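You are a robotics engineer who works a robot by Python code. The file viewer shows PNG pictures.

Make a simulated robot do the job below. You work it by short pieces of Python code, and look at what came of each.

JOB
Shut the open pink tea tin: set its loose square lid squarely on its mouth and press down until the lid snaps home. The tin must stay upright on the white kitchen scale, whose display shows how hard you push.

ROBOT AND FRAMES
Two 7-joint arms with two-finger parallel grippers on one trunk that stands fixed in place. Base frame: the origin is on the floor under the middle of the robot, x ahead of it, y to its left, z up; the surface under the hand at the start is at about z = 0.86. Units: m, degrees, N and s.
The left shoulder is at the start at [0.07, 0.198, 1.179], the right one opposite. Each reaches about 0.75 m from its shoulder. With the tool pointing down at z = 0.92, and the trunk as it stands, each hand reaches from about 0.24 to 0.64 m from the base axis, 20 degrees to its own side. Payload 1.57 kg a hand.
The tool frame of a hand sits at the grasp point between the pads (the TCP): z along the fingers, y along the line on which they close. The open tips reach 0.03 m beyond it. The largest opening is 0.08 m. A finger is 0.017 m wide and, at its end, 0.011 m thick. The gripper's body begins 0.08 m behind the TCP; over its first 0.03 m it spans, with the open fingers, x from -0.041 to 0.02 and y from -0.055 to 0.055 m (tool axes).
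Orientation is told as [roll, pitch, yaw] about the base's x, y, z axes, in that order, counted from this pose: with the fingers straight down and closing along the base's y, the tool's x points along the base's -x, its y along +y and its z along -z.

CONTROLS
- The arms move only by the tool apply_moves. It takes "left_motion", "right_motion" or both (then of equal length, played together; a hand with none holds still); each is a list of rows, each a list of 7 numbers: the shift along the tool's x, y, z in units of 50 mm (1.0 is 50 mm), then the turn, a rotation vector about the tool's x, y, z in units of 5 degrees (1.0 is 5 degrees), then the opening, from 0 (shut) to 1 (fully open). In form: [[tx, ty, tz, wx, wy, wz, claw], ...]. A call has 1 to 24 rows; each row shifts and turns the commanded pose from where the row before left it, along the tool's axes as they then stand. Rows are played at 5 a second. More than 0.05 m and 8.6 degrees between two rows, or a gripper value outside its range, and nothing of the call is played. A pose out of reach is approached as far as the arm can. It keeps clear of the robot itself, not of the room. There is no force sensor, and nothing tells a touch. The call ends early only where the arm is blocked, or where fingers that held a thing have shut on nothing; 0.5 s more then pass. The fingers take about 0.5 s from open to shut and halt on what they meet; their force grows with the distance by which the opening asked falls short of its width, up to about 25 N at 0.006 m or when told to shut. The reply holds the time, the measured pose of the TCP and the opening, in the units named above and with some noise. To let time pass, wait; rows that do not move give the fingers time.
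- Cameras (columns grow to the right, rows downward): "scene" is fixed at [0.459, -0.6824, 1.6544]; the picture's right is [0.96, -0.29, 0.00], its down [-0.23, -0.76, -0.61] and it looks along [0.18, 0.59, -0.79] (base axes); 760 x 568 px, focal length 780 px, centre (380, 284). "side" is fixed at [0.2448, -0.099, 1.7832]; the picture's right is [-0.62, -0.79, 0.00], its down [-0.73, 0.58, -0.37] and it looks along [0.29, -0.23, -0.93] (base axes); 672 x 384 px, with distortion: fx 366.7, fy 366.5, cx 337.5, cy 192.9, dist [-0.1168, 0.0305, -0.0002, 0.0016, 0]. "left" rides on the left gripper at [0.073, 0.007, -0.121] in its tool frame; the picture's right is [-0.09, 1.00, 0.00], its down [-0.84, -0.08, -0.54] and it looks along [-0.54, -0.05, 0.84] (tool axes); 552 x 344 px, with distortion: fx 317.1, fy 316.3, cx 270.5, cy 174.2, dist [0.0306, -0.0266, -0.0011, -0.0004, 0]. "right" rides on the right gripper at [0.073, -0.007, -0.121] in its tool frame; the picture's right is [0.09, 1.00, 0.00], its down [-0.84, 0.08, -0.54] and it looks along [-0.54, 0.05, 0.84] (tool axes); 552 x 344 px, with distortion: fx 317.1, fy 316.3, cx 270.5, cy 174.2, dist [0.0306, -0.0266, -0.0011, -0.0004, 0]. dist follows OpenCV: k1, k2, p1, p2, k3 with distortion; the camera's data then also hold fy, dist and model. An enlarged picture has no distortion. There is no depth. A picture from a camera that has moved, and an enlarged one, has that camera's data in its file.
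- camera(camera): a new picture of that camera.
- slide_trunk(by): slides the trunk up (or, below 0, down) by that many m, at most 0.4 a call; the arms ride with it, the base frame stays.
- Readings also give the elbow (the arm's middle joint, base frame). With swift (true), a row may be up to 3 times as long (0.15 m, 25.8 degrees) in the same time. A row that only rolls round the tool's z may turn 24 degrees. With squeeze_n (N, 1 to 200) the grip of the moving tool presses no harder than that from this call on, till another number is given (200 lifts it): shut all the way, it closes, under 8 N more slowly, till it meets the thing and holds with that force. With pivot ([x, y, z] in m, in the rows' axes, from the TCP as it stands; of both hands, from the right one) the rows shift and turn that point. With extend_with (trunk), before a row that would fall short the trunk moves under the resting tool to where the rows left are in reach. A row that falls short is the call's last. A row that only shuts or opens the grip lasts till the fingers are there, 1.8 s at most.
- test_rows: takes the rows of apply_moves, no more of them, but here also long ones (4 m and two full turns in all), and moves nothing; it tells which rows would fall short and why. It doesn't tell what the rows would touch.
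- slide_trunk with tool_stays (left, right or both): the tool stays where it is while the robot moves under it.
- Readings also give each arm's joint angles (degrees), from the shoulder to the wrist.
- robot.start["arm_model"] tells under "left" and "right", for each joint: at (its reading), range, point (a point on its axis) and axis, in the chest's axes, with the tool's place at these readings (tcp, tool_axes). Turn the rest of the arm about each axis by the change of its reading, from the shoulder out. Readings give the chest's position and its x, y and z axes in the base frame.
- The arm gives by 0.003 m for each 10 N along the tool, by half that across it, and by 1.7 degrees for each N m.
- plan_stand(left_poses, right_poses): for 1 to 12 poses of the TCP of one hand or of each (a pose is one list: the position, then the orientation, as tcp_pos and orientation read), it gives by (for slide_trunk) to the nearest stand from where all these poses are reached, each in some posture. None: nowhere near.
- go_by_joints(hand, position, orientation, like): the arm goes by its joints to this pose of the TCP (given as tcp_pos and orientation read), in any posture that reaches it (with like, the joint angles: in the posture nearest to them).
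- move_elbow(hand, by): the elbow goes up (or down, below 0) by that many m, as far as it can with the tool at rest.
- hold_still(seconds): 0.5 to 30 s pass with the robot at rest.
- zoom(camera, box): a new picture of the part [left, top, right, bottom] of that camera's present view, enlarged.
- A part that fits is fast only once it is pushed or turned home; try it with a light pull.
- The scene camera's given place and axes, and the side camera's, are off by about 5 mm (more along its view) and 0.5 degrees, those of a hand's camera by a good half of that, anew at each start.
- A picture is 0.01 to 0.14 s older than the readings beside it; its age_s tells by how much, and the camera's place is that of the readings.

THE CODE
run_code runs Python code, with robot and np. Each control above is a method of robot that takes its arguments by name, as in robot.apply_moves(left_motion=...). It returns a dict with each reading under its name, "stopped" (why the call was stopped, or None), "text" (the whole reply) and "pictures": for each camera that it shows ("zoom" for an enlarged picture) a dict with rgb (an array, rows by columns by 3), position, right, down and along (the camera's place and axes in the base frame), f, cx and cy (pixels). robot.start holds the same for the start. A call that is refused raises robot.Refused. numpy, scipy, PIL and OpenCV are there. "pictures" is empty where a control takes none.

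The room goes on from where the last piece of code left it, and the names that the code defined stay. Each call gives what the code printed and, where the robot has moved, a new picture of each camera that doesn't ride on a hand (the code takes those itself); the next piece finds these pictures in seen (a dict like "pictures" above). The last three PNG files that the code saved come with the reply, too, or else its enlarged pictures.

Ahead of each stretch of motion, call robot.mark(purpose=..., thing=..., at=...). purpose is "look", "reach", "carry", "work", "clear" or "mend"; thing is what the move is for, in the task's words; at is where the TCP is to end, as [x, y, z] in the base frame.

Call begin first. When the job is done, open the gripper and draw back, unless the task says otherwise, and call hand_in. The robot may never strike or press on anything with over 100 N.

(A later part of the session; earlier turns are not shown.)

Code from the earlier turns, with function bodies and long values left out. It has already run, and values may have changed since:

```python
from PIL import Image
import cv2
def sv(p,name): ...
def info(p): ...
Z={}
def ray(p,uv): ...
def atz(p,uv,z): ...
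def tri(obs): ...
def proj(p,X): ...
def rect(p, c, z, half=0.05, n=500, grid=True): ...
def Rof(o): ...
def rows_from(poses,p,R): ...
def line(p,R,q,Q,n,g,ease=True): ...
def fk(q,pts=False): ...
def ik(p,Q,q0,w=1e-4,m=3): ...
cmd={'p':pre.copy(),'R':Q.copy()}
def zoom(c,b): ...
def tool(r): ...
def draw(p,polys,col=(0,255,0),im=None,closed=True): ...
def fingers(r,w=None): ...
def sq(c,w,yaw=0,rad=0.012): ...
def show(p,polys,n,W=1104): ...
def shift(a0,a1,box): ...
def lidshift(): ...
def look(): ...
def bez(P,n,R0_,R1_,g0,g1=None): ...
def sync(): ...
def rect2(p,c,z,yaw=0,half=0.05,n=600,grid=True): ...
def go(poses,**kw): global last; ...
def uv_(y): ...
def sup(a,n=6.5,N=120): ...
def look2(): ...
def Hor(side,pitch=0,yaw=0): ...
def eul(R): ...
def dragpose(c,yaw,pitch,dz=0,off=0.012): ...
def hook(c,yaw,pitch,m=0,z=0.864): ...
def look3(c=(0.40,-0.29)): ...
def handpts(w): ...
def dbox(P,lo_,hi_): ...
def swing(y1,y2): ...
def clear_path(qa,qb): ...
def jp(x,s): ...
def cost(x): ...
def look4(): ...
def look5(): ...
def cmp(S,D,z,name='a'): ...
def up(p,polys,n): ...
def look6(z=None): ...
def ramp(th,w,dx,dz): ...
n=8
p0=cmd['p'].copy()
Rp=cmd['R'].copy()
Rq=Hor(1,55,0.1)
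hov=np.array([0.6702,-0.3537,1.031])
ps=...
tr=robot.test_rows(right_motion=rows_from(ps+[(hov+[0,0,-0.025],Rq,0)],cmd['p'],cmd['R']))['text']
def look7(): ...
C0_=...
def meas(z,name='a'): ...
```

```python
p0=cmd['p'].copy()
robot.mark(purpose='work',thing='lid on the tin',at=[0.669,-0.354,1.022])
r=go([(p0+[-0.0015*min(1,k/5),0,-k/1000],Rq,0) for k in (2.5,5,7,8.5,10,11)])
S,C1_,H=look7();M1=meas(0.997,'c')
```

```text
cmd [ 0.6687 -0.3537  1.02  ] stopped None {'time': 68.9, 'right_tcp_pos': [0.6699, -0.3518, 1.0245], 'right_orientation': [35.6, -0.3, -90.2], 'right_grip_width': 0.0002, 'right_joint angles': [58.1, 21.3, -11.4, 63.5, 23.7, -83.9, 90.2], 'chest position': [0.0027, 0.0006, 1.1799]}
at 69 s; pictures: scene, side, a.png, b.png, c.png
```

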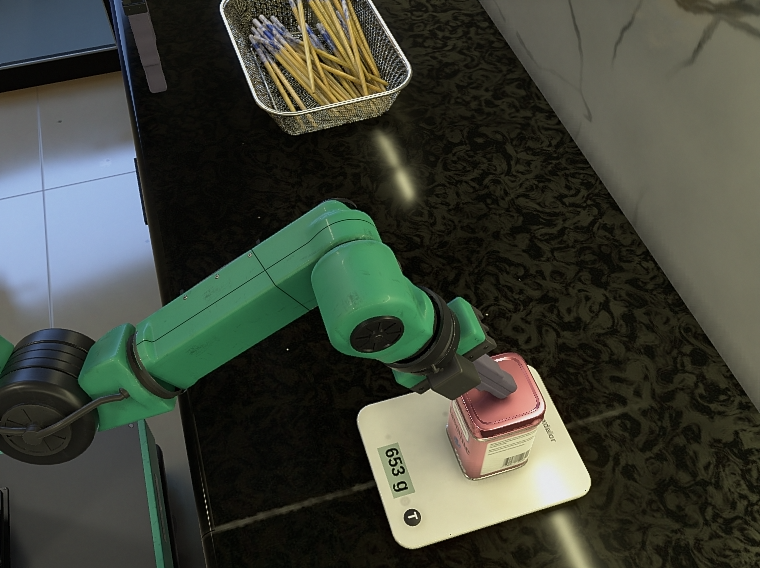

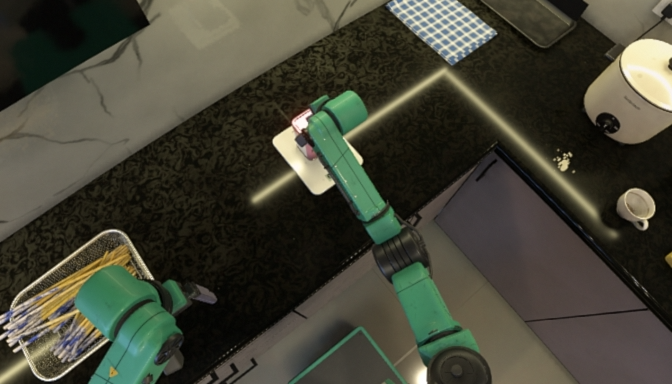

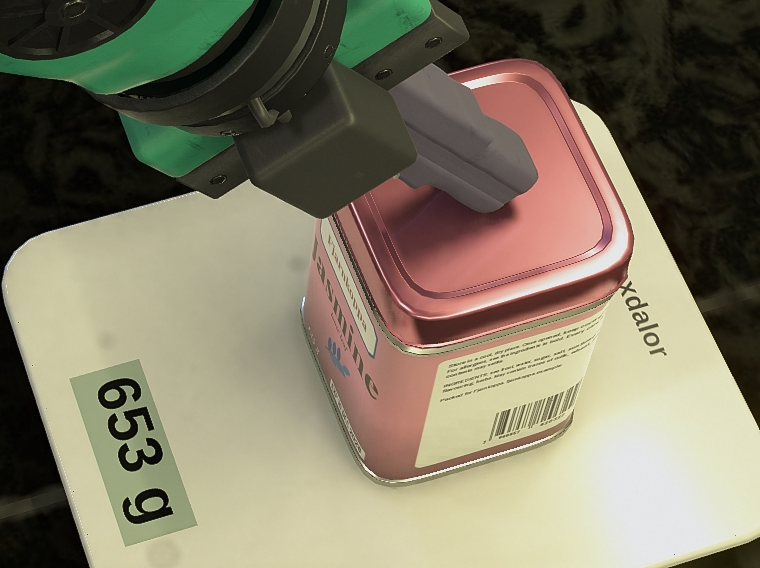

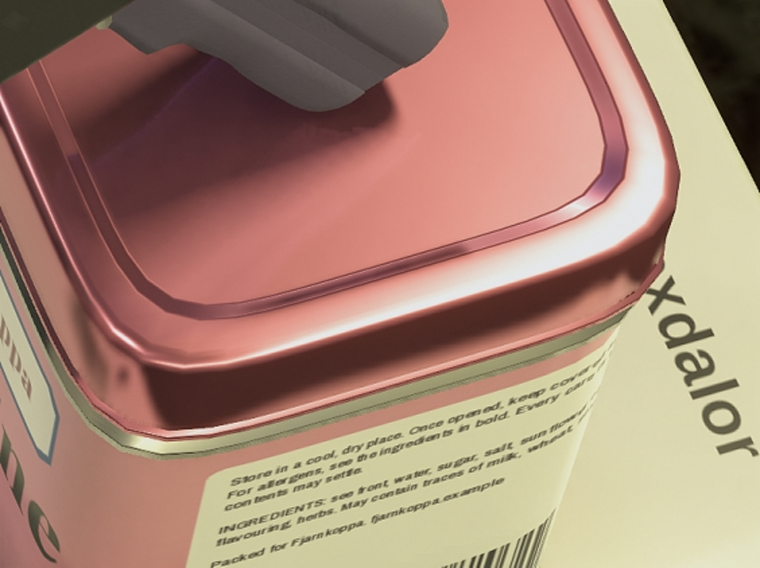

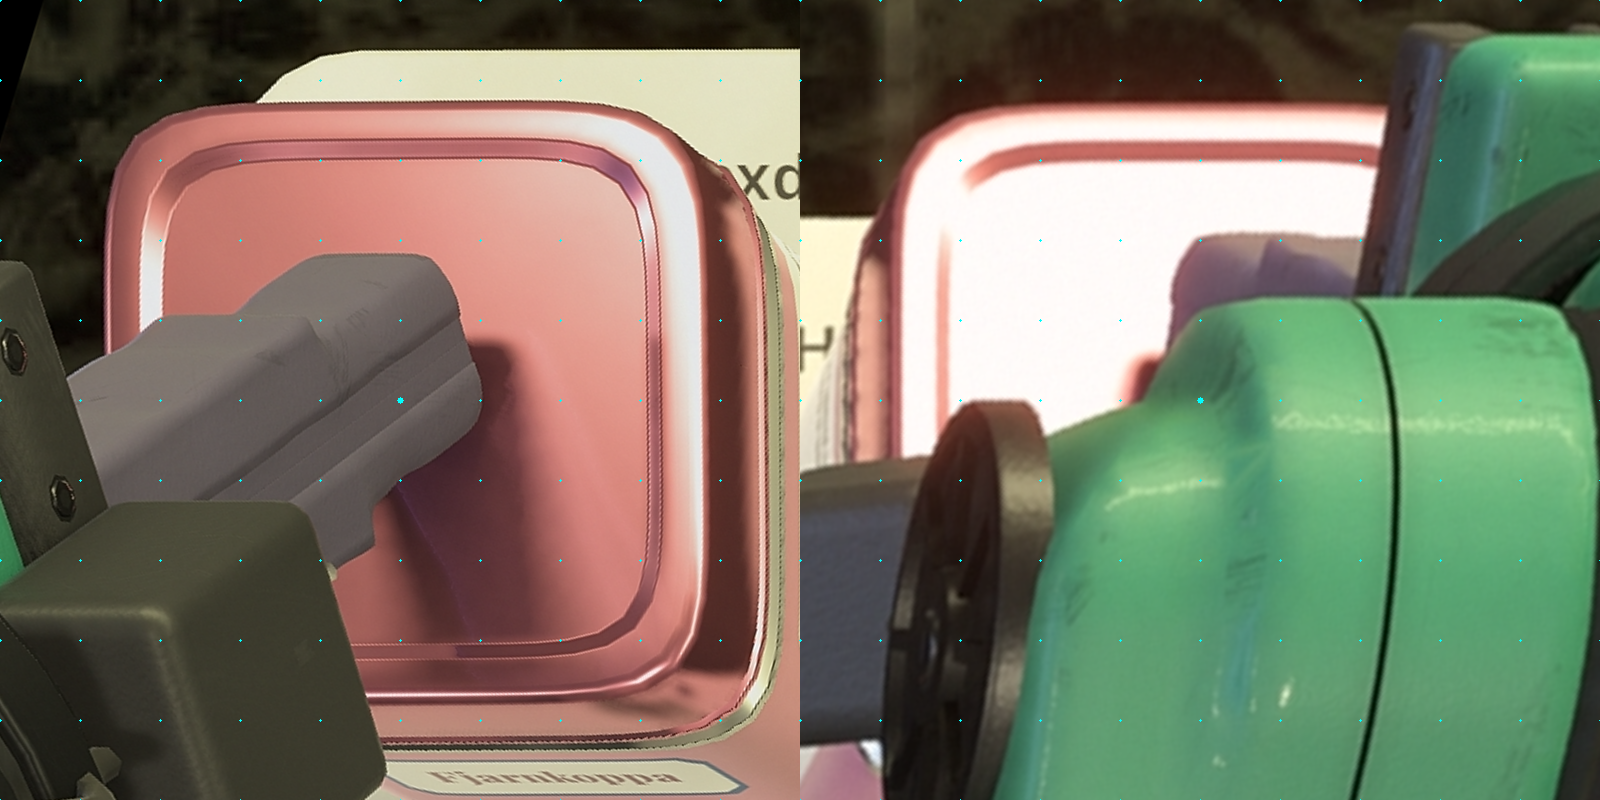

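```python
def lidmove(C):
    print('lid',shift(C0_['rgb'],C['rgb'],(480,150,660,290))[1],shift(C0_['rgb'],C['rgb'],(90,250,300,380))[1],'tin',shift(C0_['rgb'],C['rgb'],(220,470,520,560))[1])
r=go(line(cmd['p'],Rq,cmd['p']+[0.0005,0,-0.005],Rq,3,0,False))
S,C,H=look7();M1=meas(0.997,'c');lidmove(C)
```

```text
cmd [ 0.6692 -0.3537  1.015 ] stopped None {'time': 69.6, 'right_tcp_pos': [0.6692, -0.3525, 1.0244], 'right_orientation': [35.8, -0.4, -90.2], 'right_grip_width': 0.0002, 'right_joint angles': [57.8, 21.3, -11.3, 63.7, 23.6, -83.4, 90.2], 'chest position': [0.0015, 0.0009, 1.1789]}
lid [-2.6286  2.2111] [-3.0596  2.4386] tin [-0.246   0.2728]
at 70 s; pictures: scene, side, a.png, b.png, c.png
```

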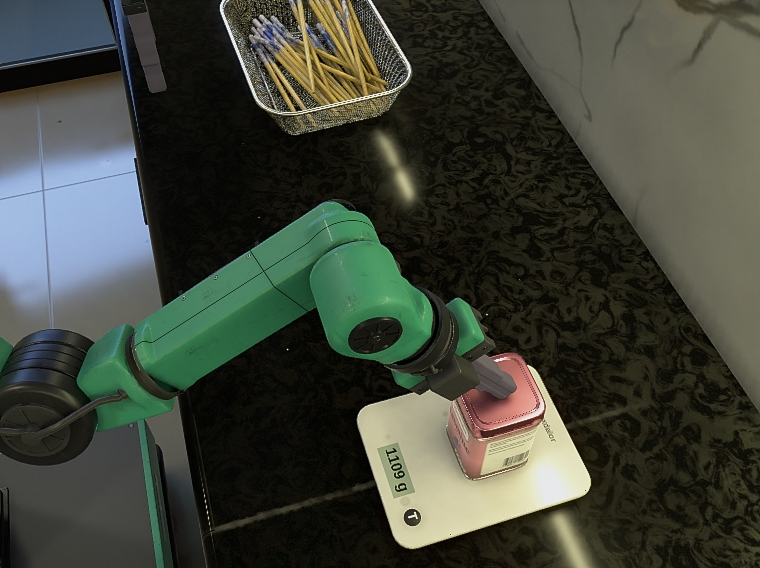

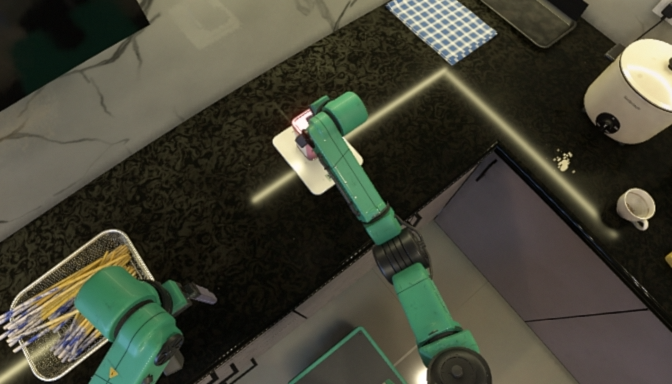

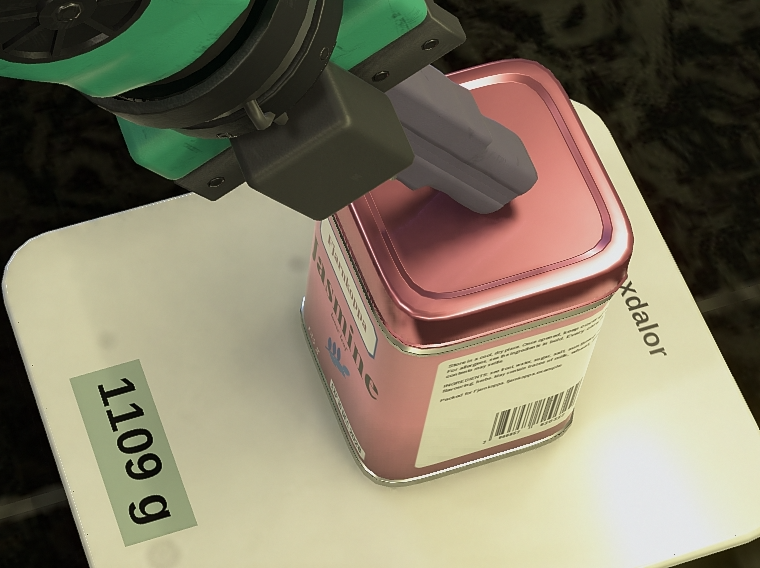

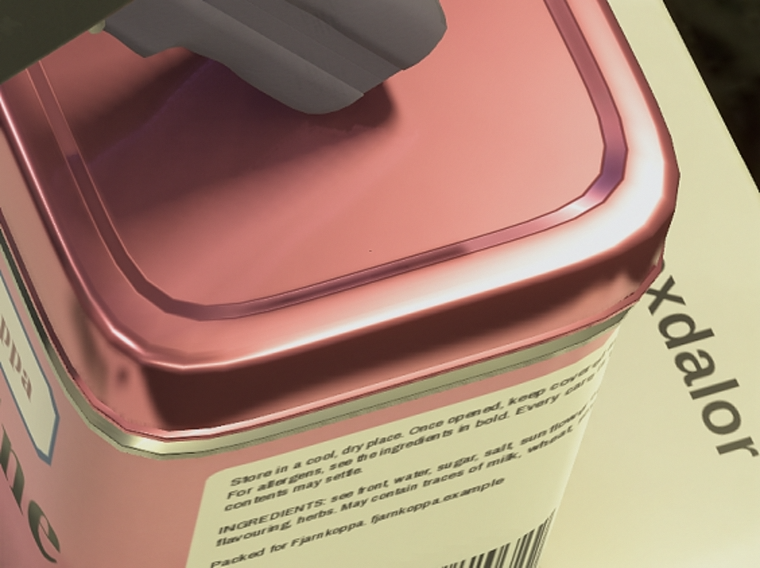

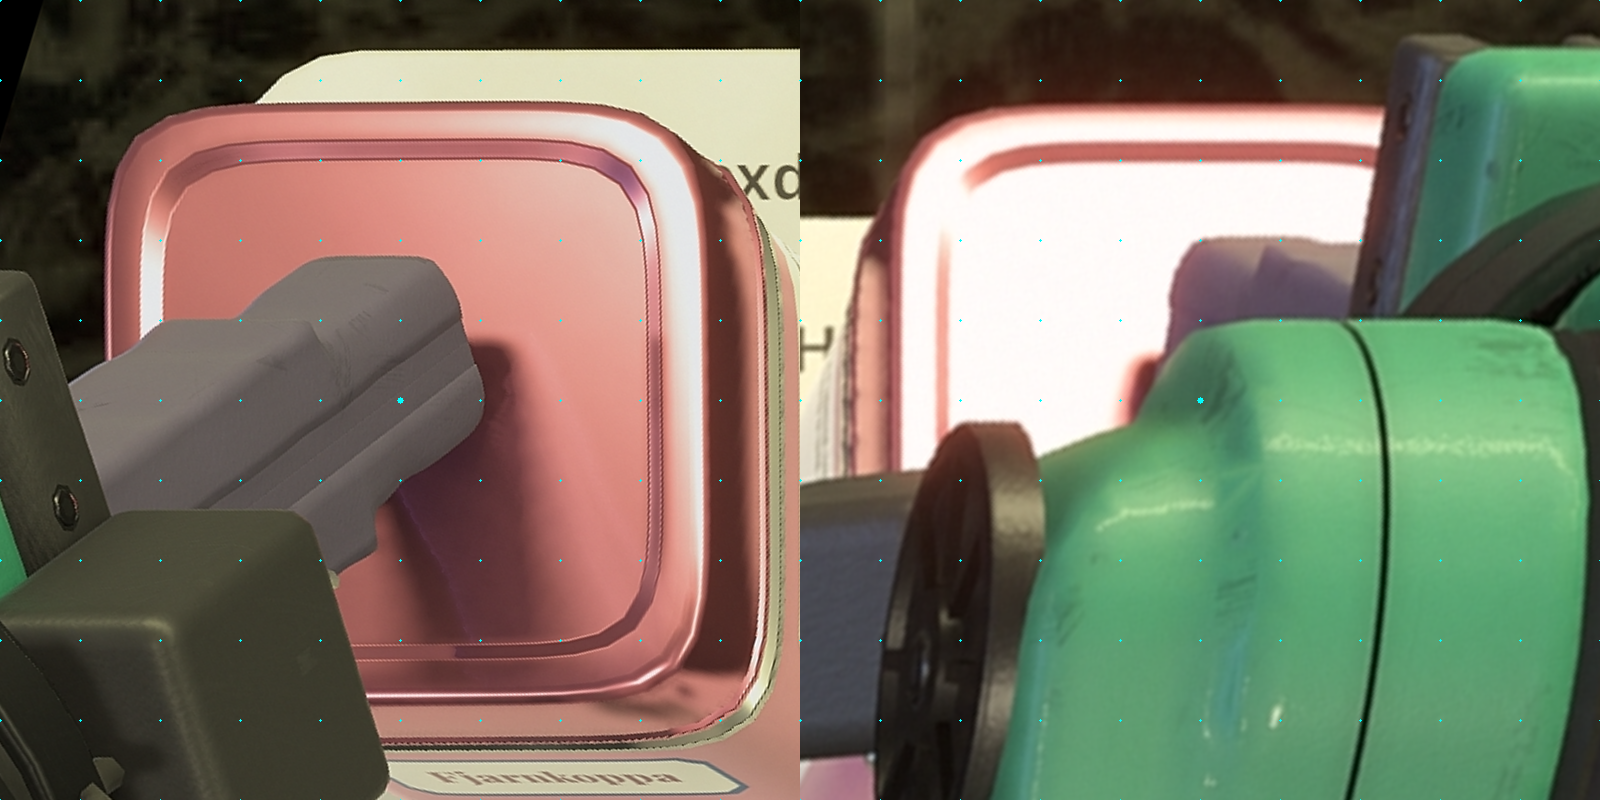

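```python
r=go(line(cmd['p'],Rq,cmd['p']+[0.0005,0,-0.009],Rq,4,0,False))
S,C,H=look7();M1=meas(0.997,'c');lidmove(C)
```

```text
cmd [ 0.6697 -0.3537  1.006 ] stopped None {'time': 70.6, 'right_tcp_pos': [0.6681, -0.3521, 1.0222], 'right_orientation': [36.5, -0.6, -90.2], 'right_grip_width': 0.0002, 'right_joint angles': [57.1, 21.2, -11.2, 63.5, 23.4, -82.1, 90.0], 'chest position': [-0.0024, 0.0022, 1.1791]}
lid [-4.6039  6.0172] [-4.5293  6.0119] tin [0.061  0.3558]
at 71 s; pictures: scene, side, a.png, b.png, c.png
```

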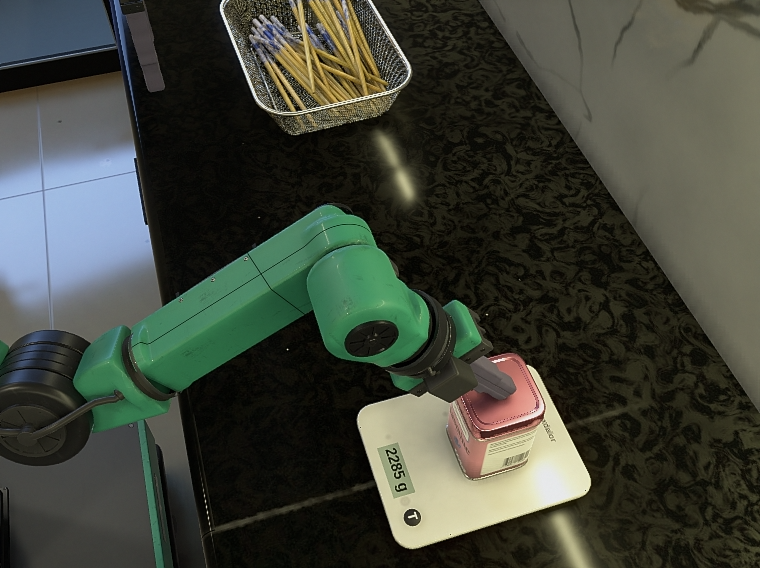

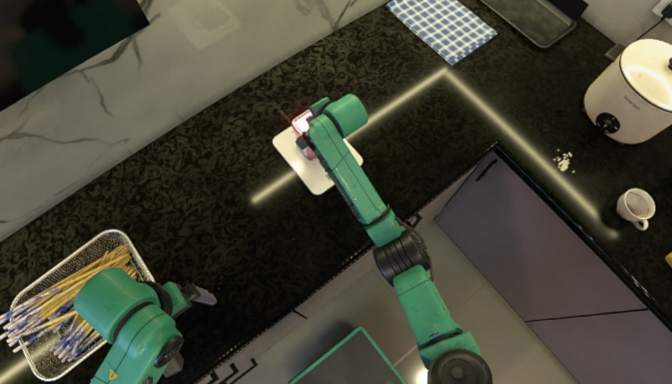

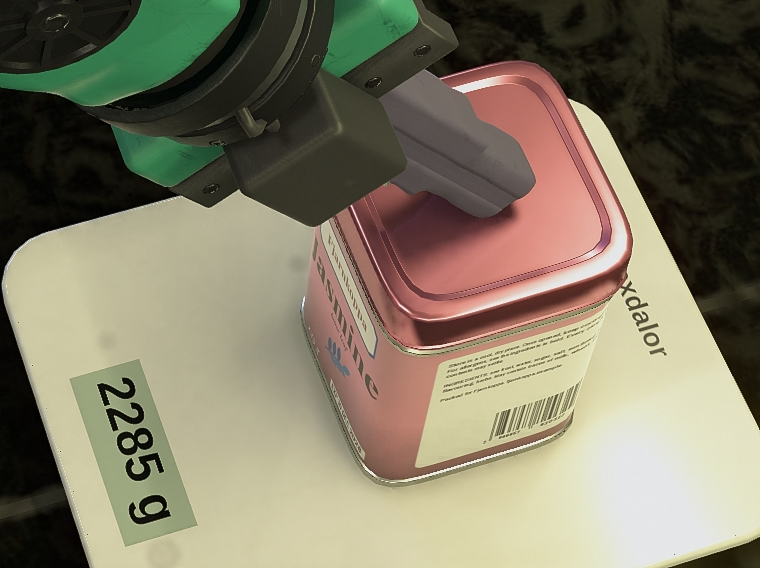

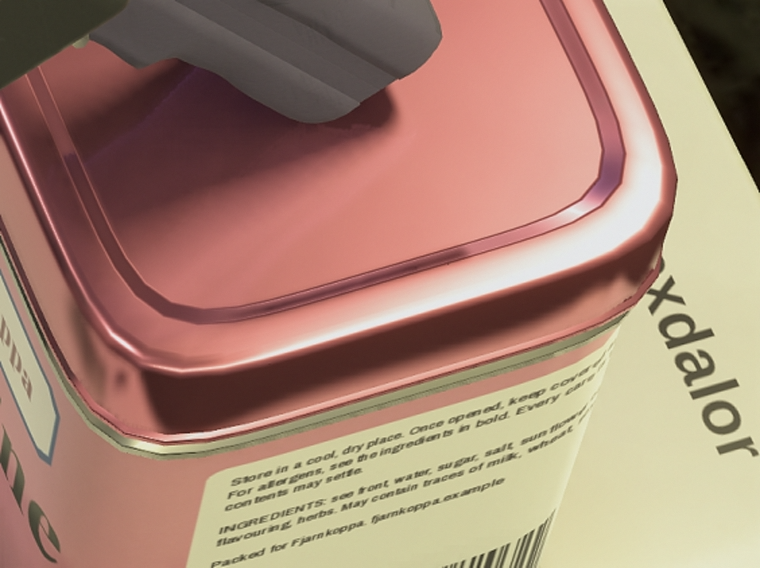

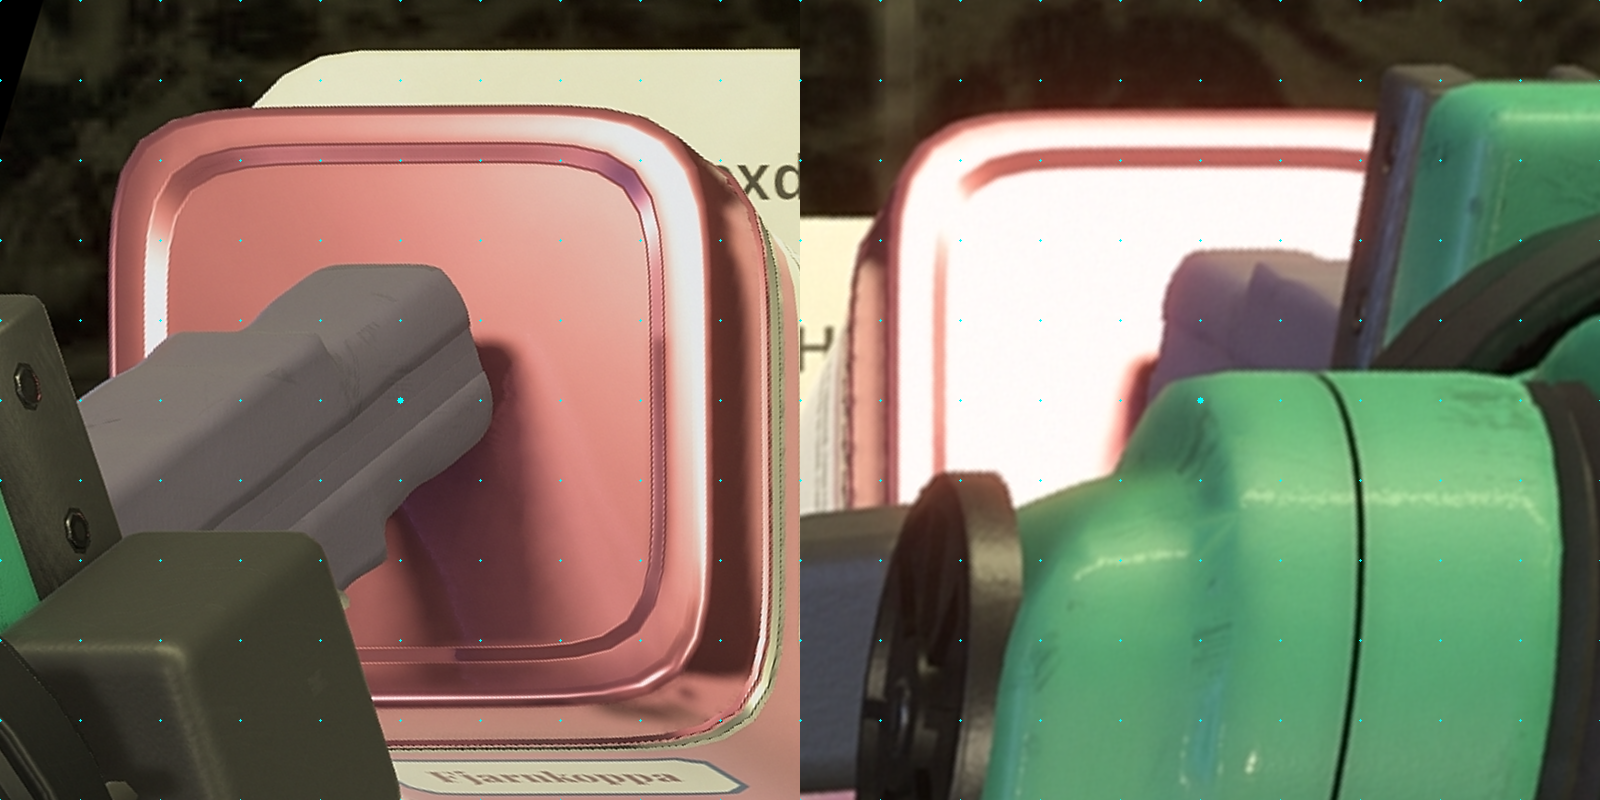

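```python
def wall(p,y=-0.35217-0.038,n=(1200,300)):
    X,Zz=np.meshgrid(np.linspace(0.630,0.730,n[0]),np.linspace(0.990,0.965,n[1]))
    uv=proj(p,np.c_[X.ravel(),np.full(X.size,y),Zz.ravel()]).astype(np.float32)
    return cv2.remap(p['rgb'],uv[:,0].reshape(X.shape),uv[:,1].reshape(X.shape),cv2.INTER_CUBIC)
C2_=C
Image.fromarray(np.vstack([wall(p) for p in (Z['s_tin'],C0_,C1_,C2_)])).save('a.png')
```

```text
at 71 s; pictures: a.png
```

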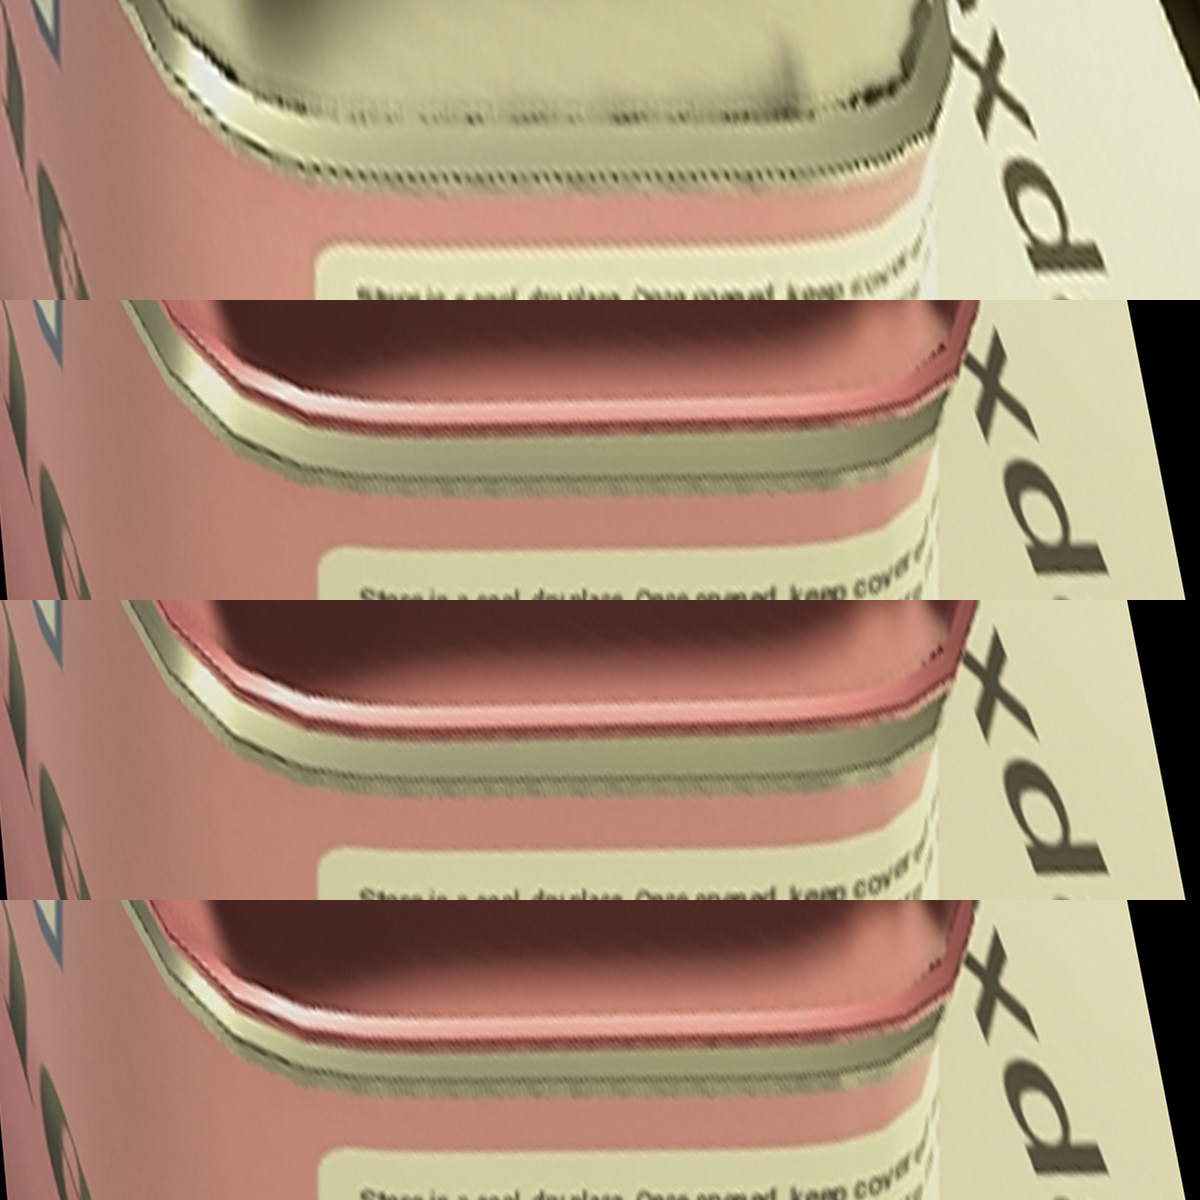

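```python
r=go(line(cmd['p'],Rq,cmd['p']+[0.0003,0,-0.008],Rq,4,0,False))
S,C,H=look7();lidmove(C);C3_=C
Image.fromarray(np.vstack([wall(p) for p in (C0_,C2_,C3_)])).save('c.png')
```

```text
cmd [ 0.67   -0.3537  0.998 ] stopped None {'time': 71.8, 'right_tcp_pos': [0.6679, -0.3539, 1.0212], 'right_orientation': [37.3, -0.6, -90.3], 'right_grip_width': 0.0002, 'right_joint angles': [56.7, 21.2, -11.1, 63.4, 23.2, -81.1, 89.9], 'chest position': [-0.0039, 0.0028, 1.1787]}
lid [-4.2494  5.7158] [-4.0326  5.6687] tin [ 0.3732 -0.0144]
at 72 s; pictures: scene, side, a.png, b.png, c.png
```

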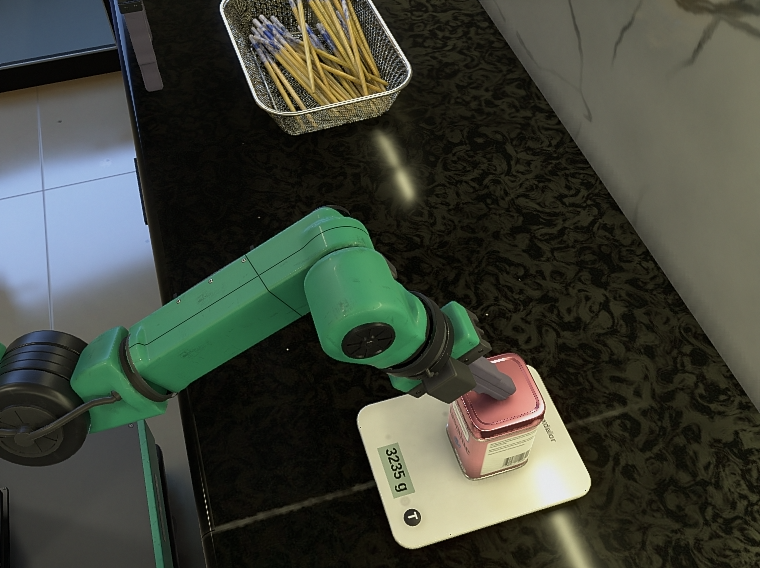

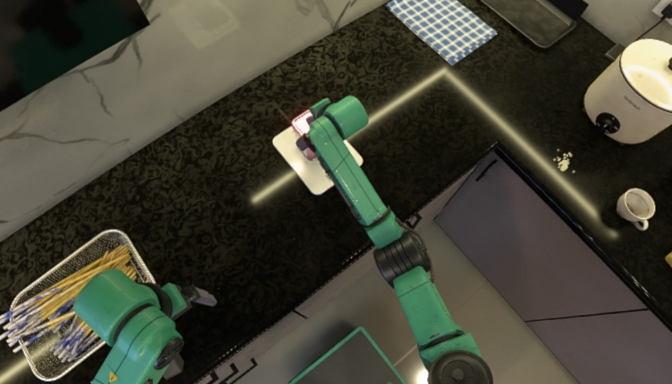

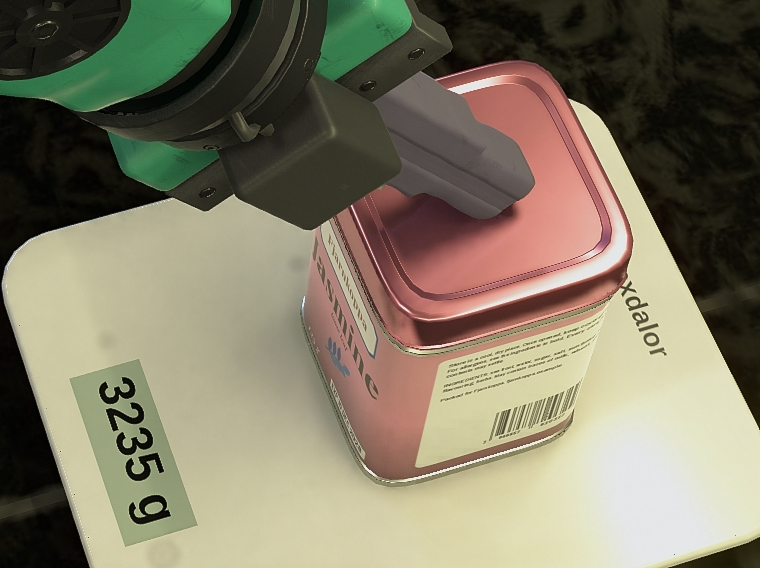

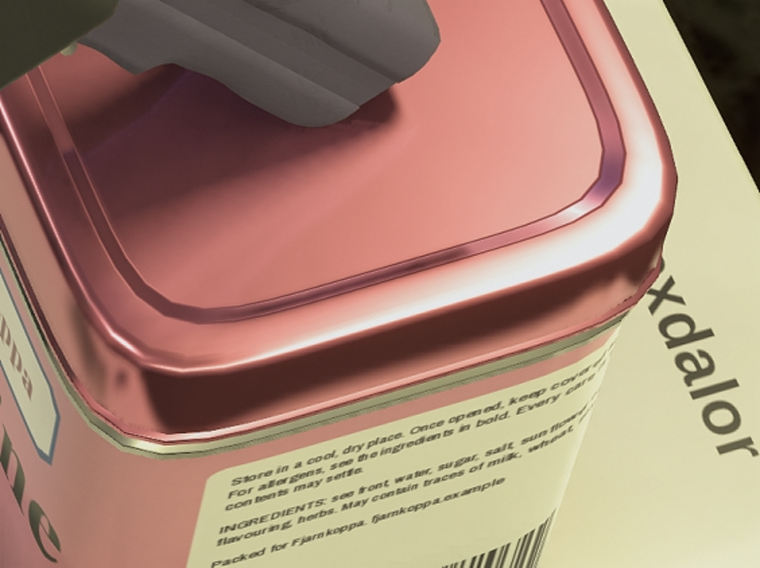

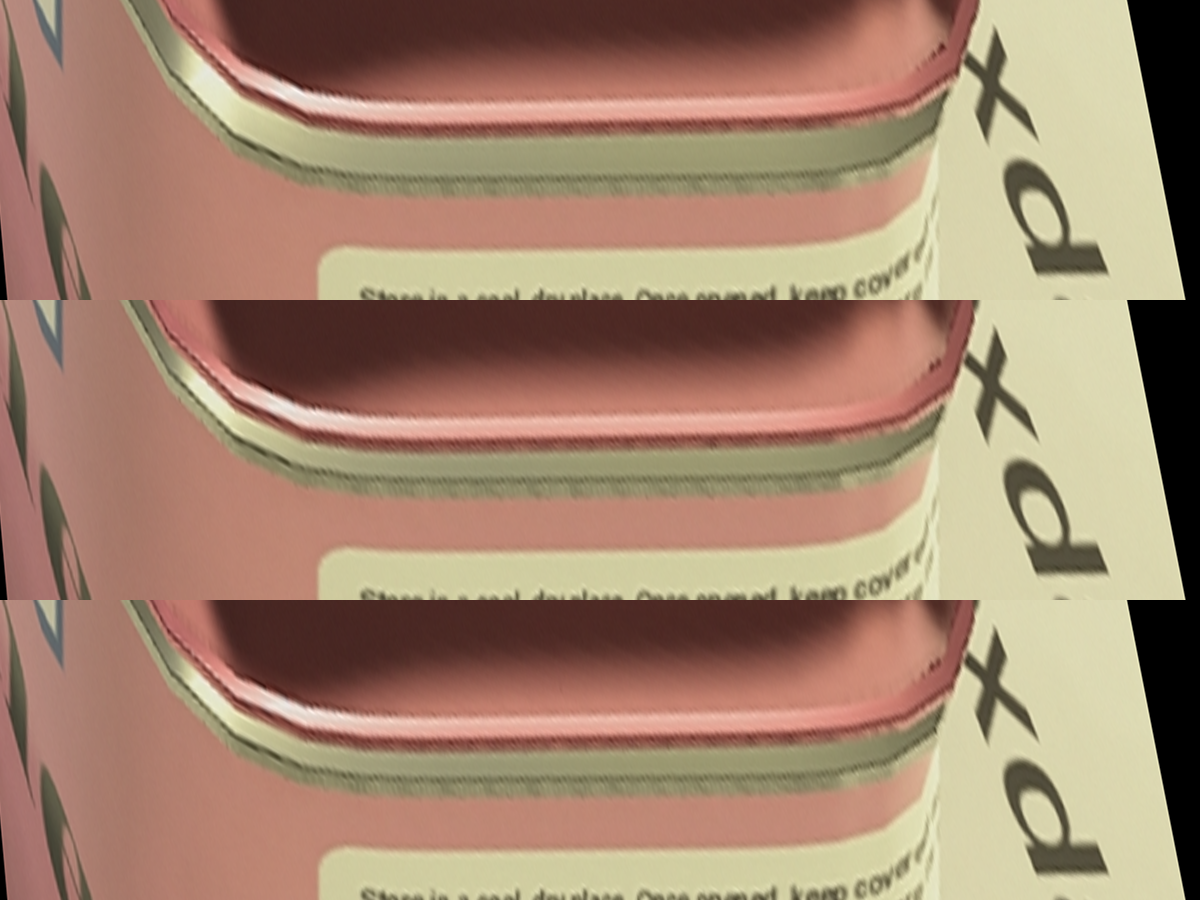

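```python
robot.mark(purpose='clear',thing='lid on the tin',at=[0.668,-0.354,1.034])
r=go([(np.array([x,-0.3537,z]),Rq,0) for x,z in [(0.6698,1.003),(0.6695,1.010),(0.669,1.017),(0.6687,1.024),(0.668,1.031),(0.667,1.036)]])
S,C,H=look7();lidmove(C);C4_=C
Image.fromarray(np.vstack([wall(p) for p in (C0_,C3_,C4_)])).save('c.png')
```

```text
cmd [ 0.667  -0.3537  1.036 ] stopped None {'time': 73.5, 'right_tcp_pos': [0.6675, -0.3543, 1.0368], 'right_orientation': [35.2, -0.2, -90.0], 'right_grip_width': 0.0002, 'right_joint angles': [59.4, 22.3, -12.5, 64.4, 25.0, -85.8, 91.0], 'chest position': [0.0034, -0.0005, 1.1779]}
lid [-0.8052  5.6005] [-0.2835  5.751 ] tin [3.8718 0.3006]
at 73 s; pictures: scene, side, a.png, b.png, c.png
```

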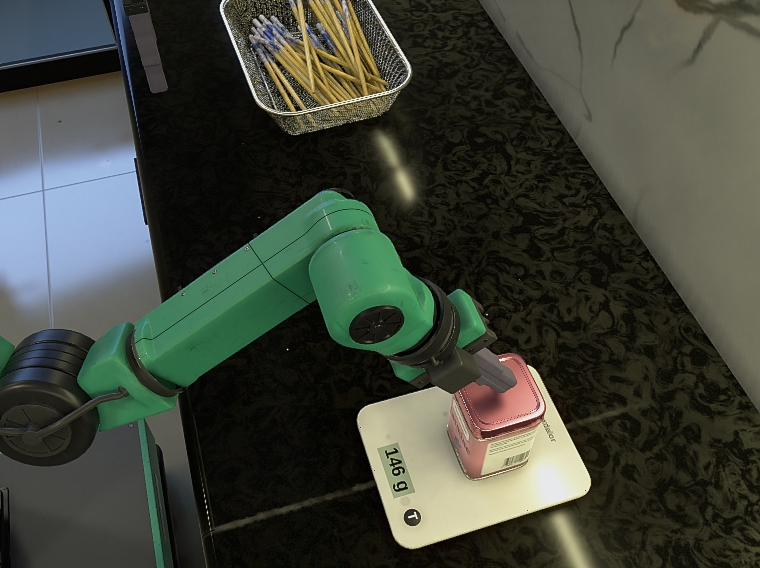

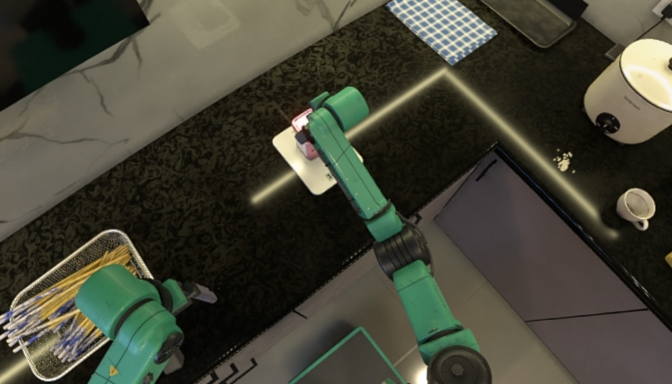

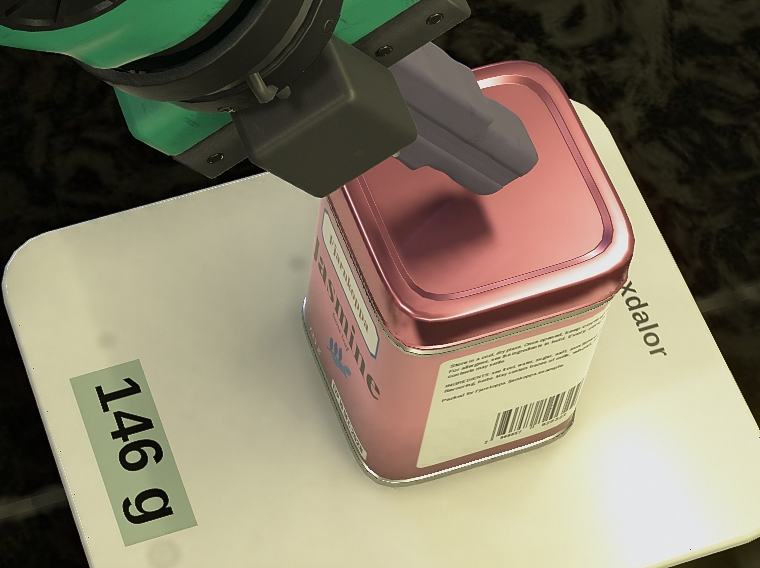

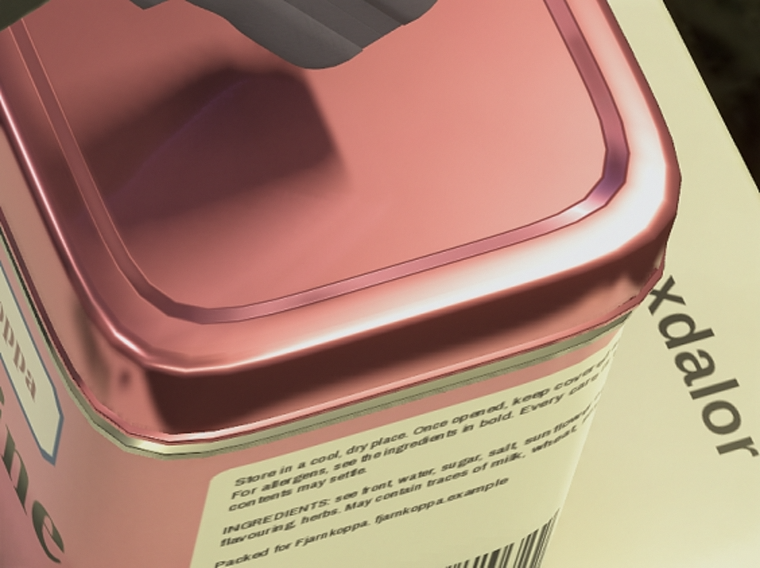

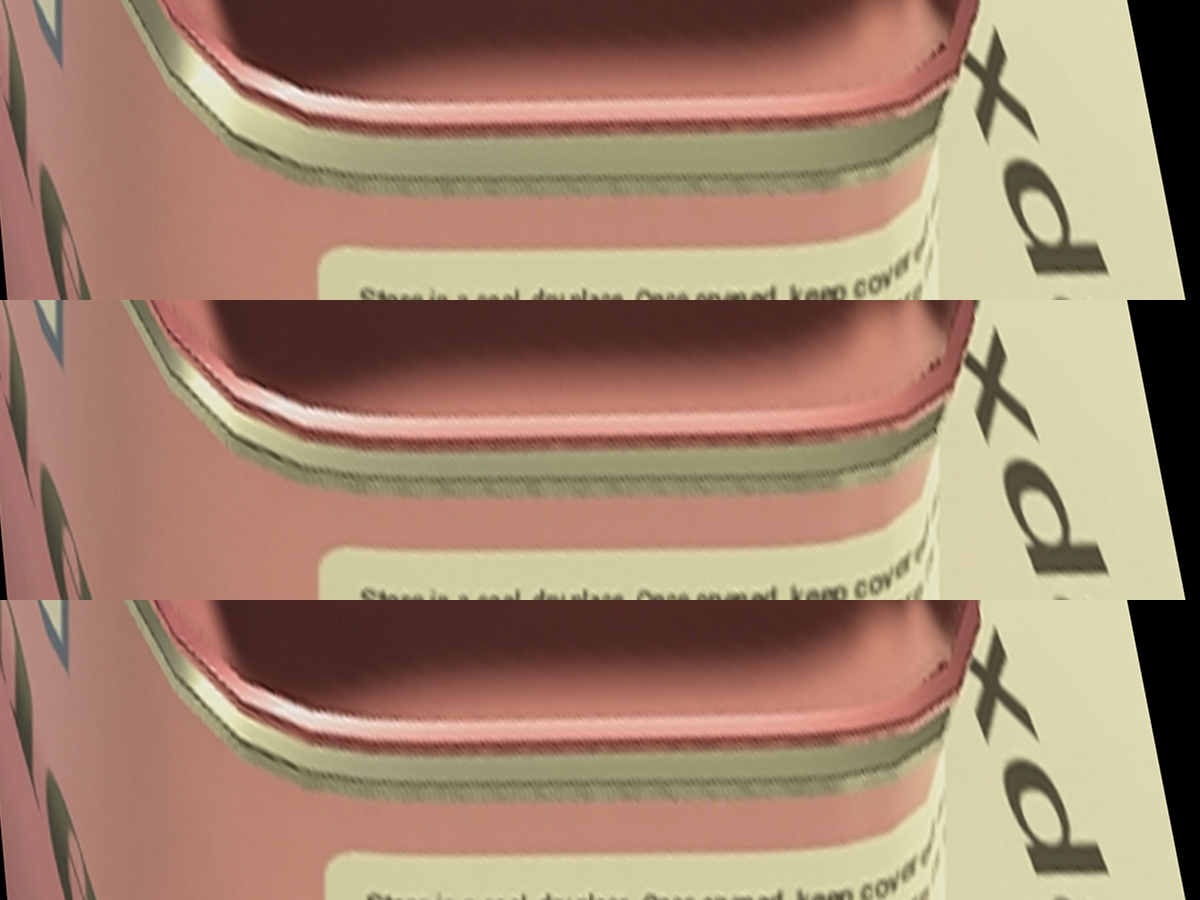

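```python
ps=bez([cmd['p'],cmd['p']+[-0.025,0,0.06],[0.55,-0.36,1.11]],10,Rq,Hor(1,48,0),0)
ps=[(p,R,0 if i<4 else 1) for i,(p,R,_) in enumerate(ps)]
tr=robot.test_rows(right_motion=rows_from(ps,cmd['p'],cmd['R']))['text'];print(tr)
if 'short' not in tr:
    robot.mark(purpose='clear',thing='shut tea tin',at=ps[-1][0].tolist())
    r=go(ps)
    S,C,H=look7();lidmove(C);meas(0.995,'b');sv(robot.camera(camera='right')['pictures']['right'],'c.png')
```

```text
every row is in reach
cmd [ 0.55 -0.36  1.11] stopped None {'time': 75.9, 'right_tcp_pos': [0.5512, -0.3587, 1.1109], 'right_orientation': [42.2, -0.3, -90.2], 'right_grip_width': 0.0799, 'right_joint angles': [41.6, 25.8, 4.0, 108.6, 26.8, -107.8, 94.6], 'chest position': [0.003, -0.0005, 1.1782]}
lid [-0.794  5.544] [-0.2139  5.6249] tin [3.873  0.3028]
at 76 s; pictures: scene, side, a.png, b.png, c.png
```

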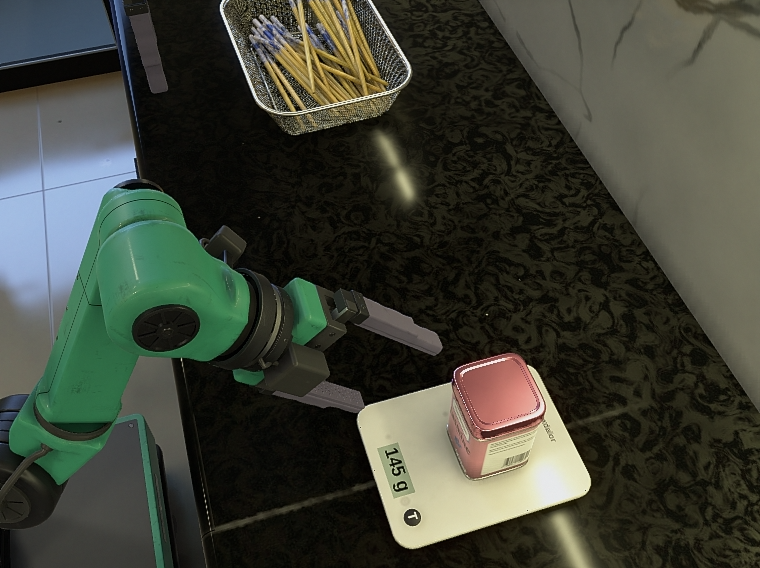

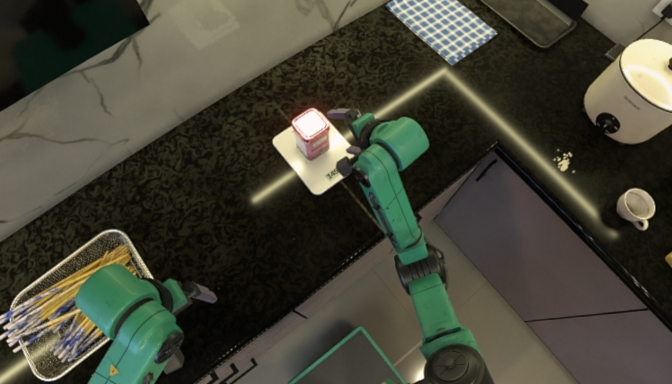

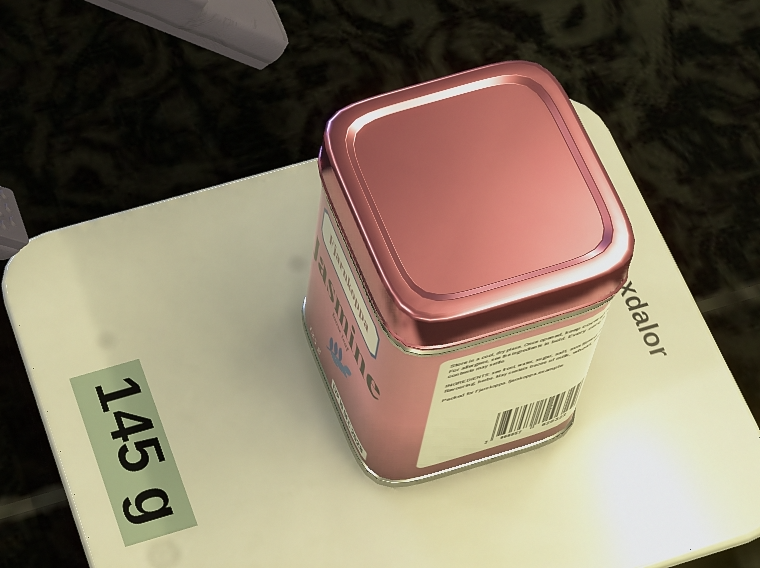

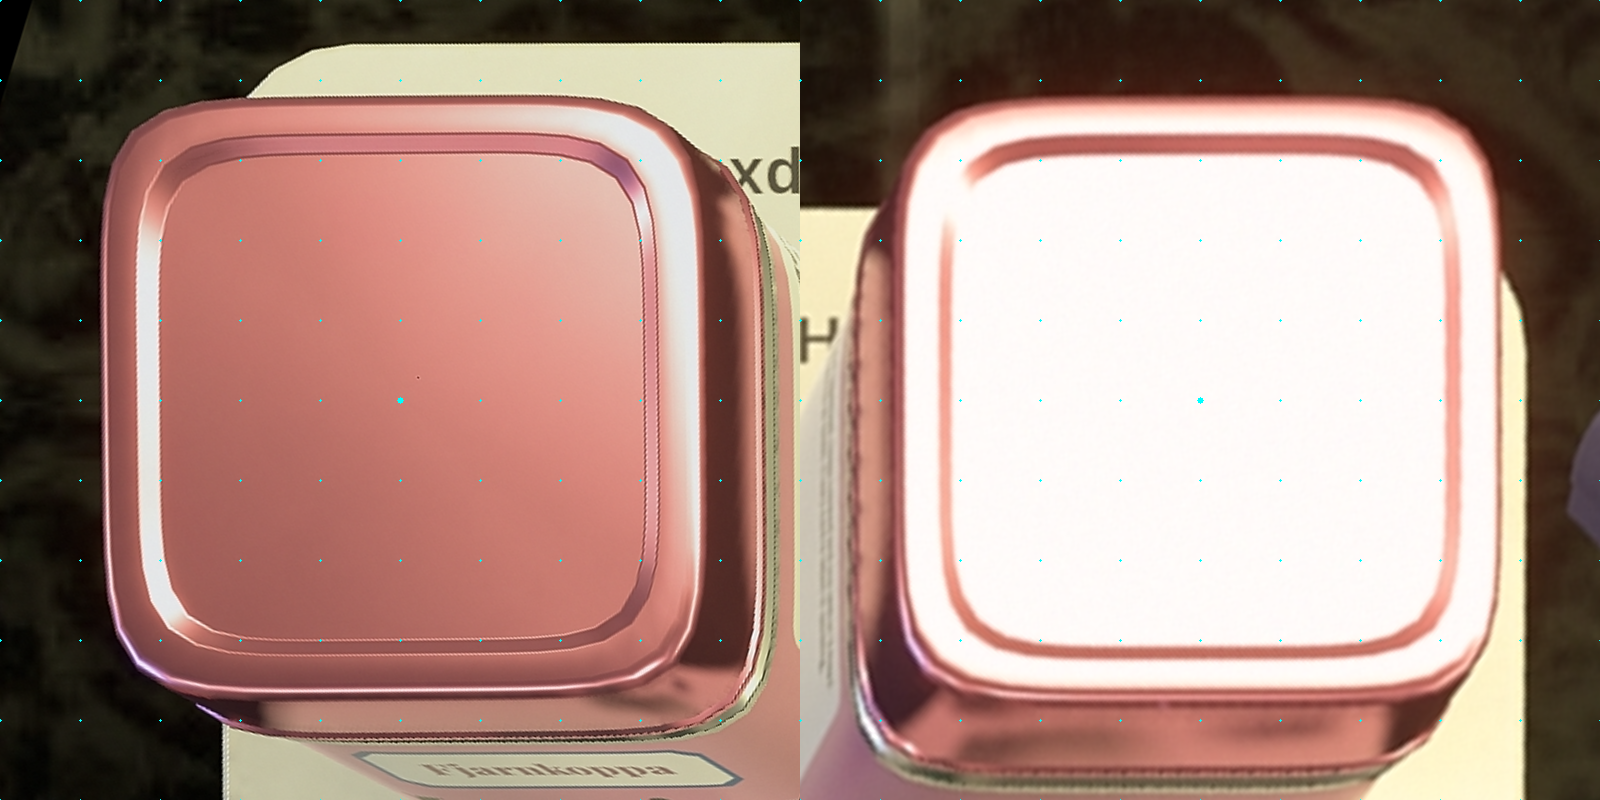

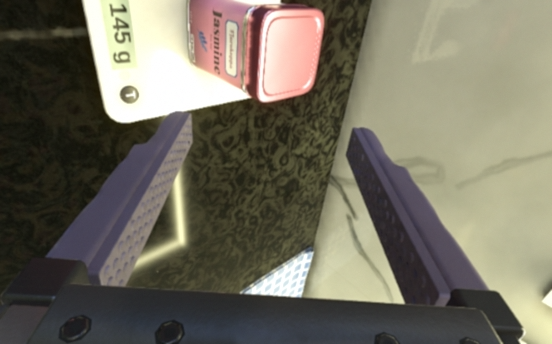

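Request:
hand_in()

```text
Handed in.
```

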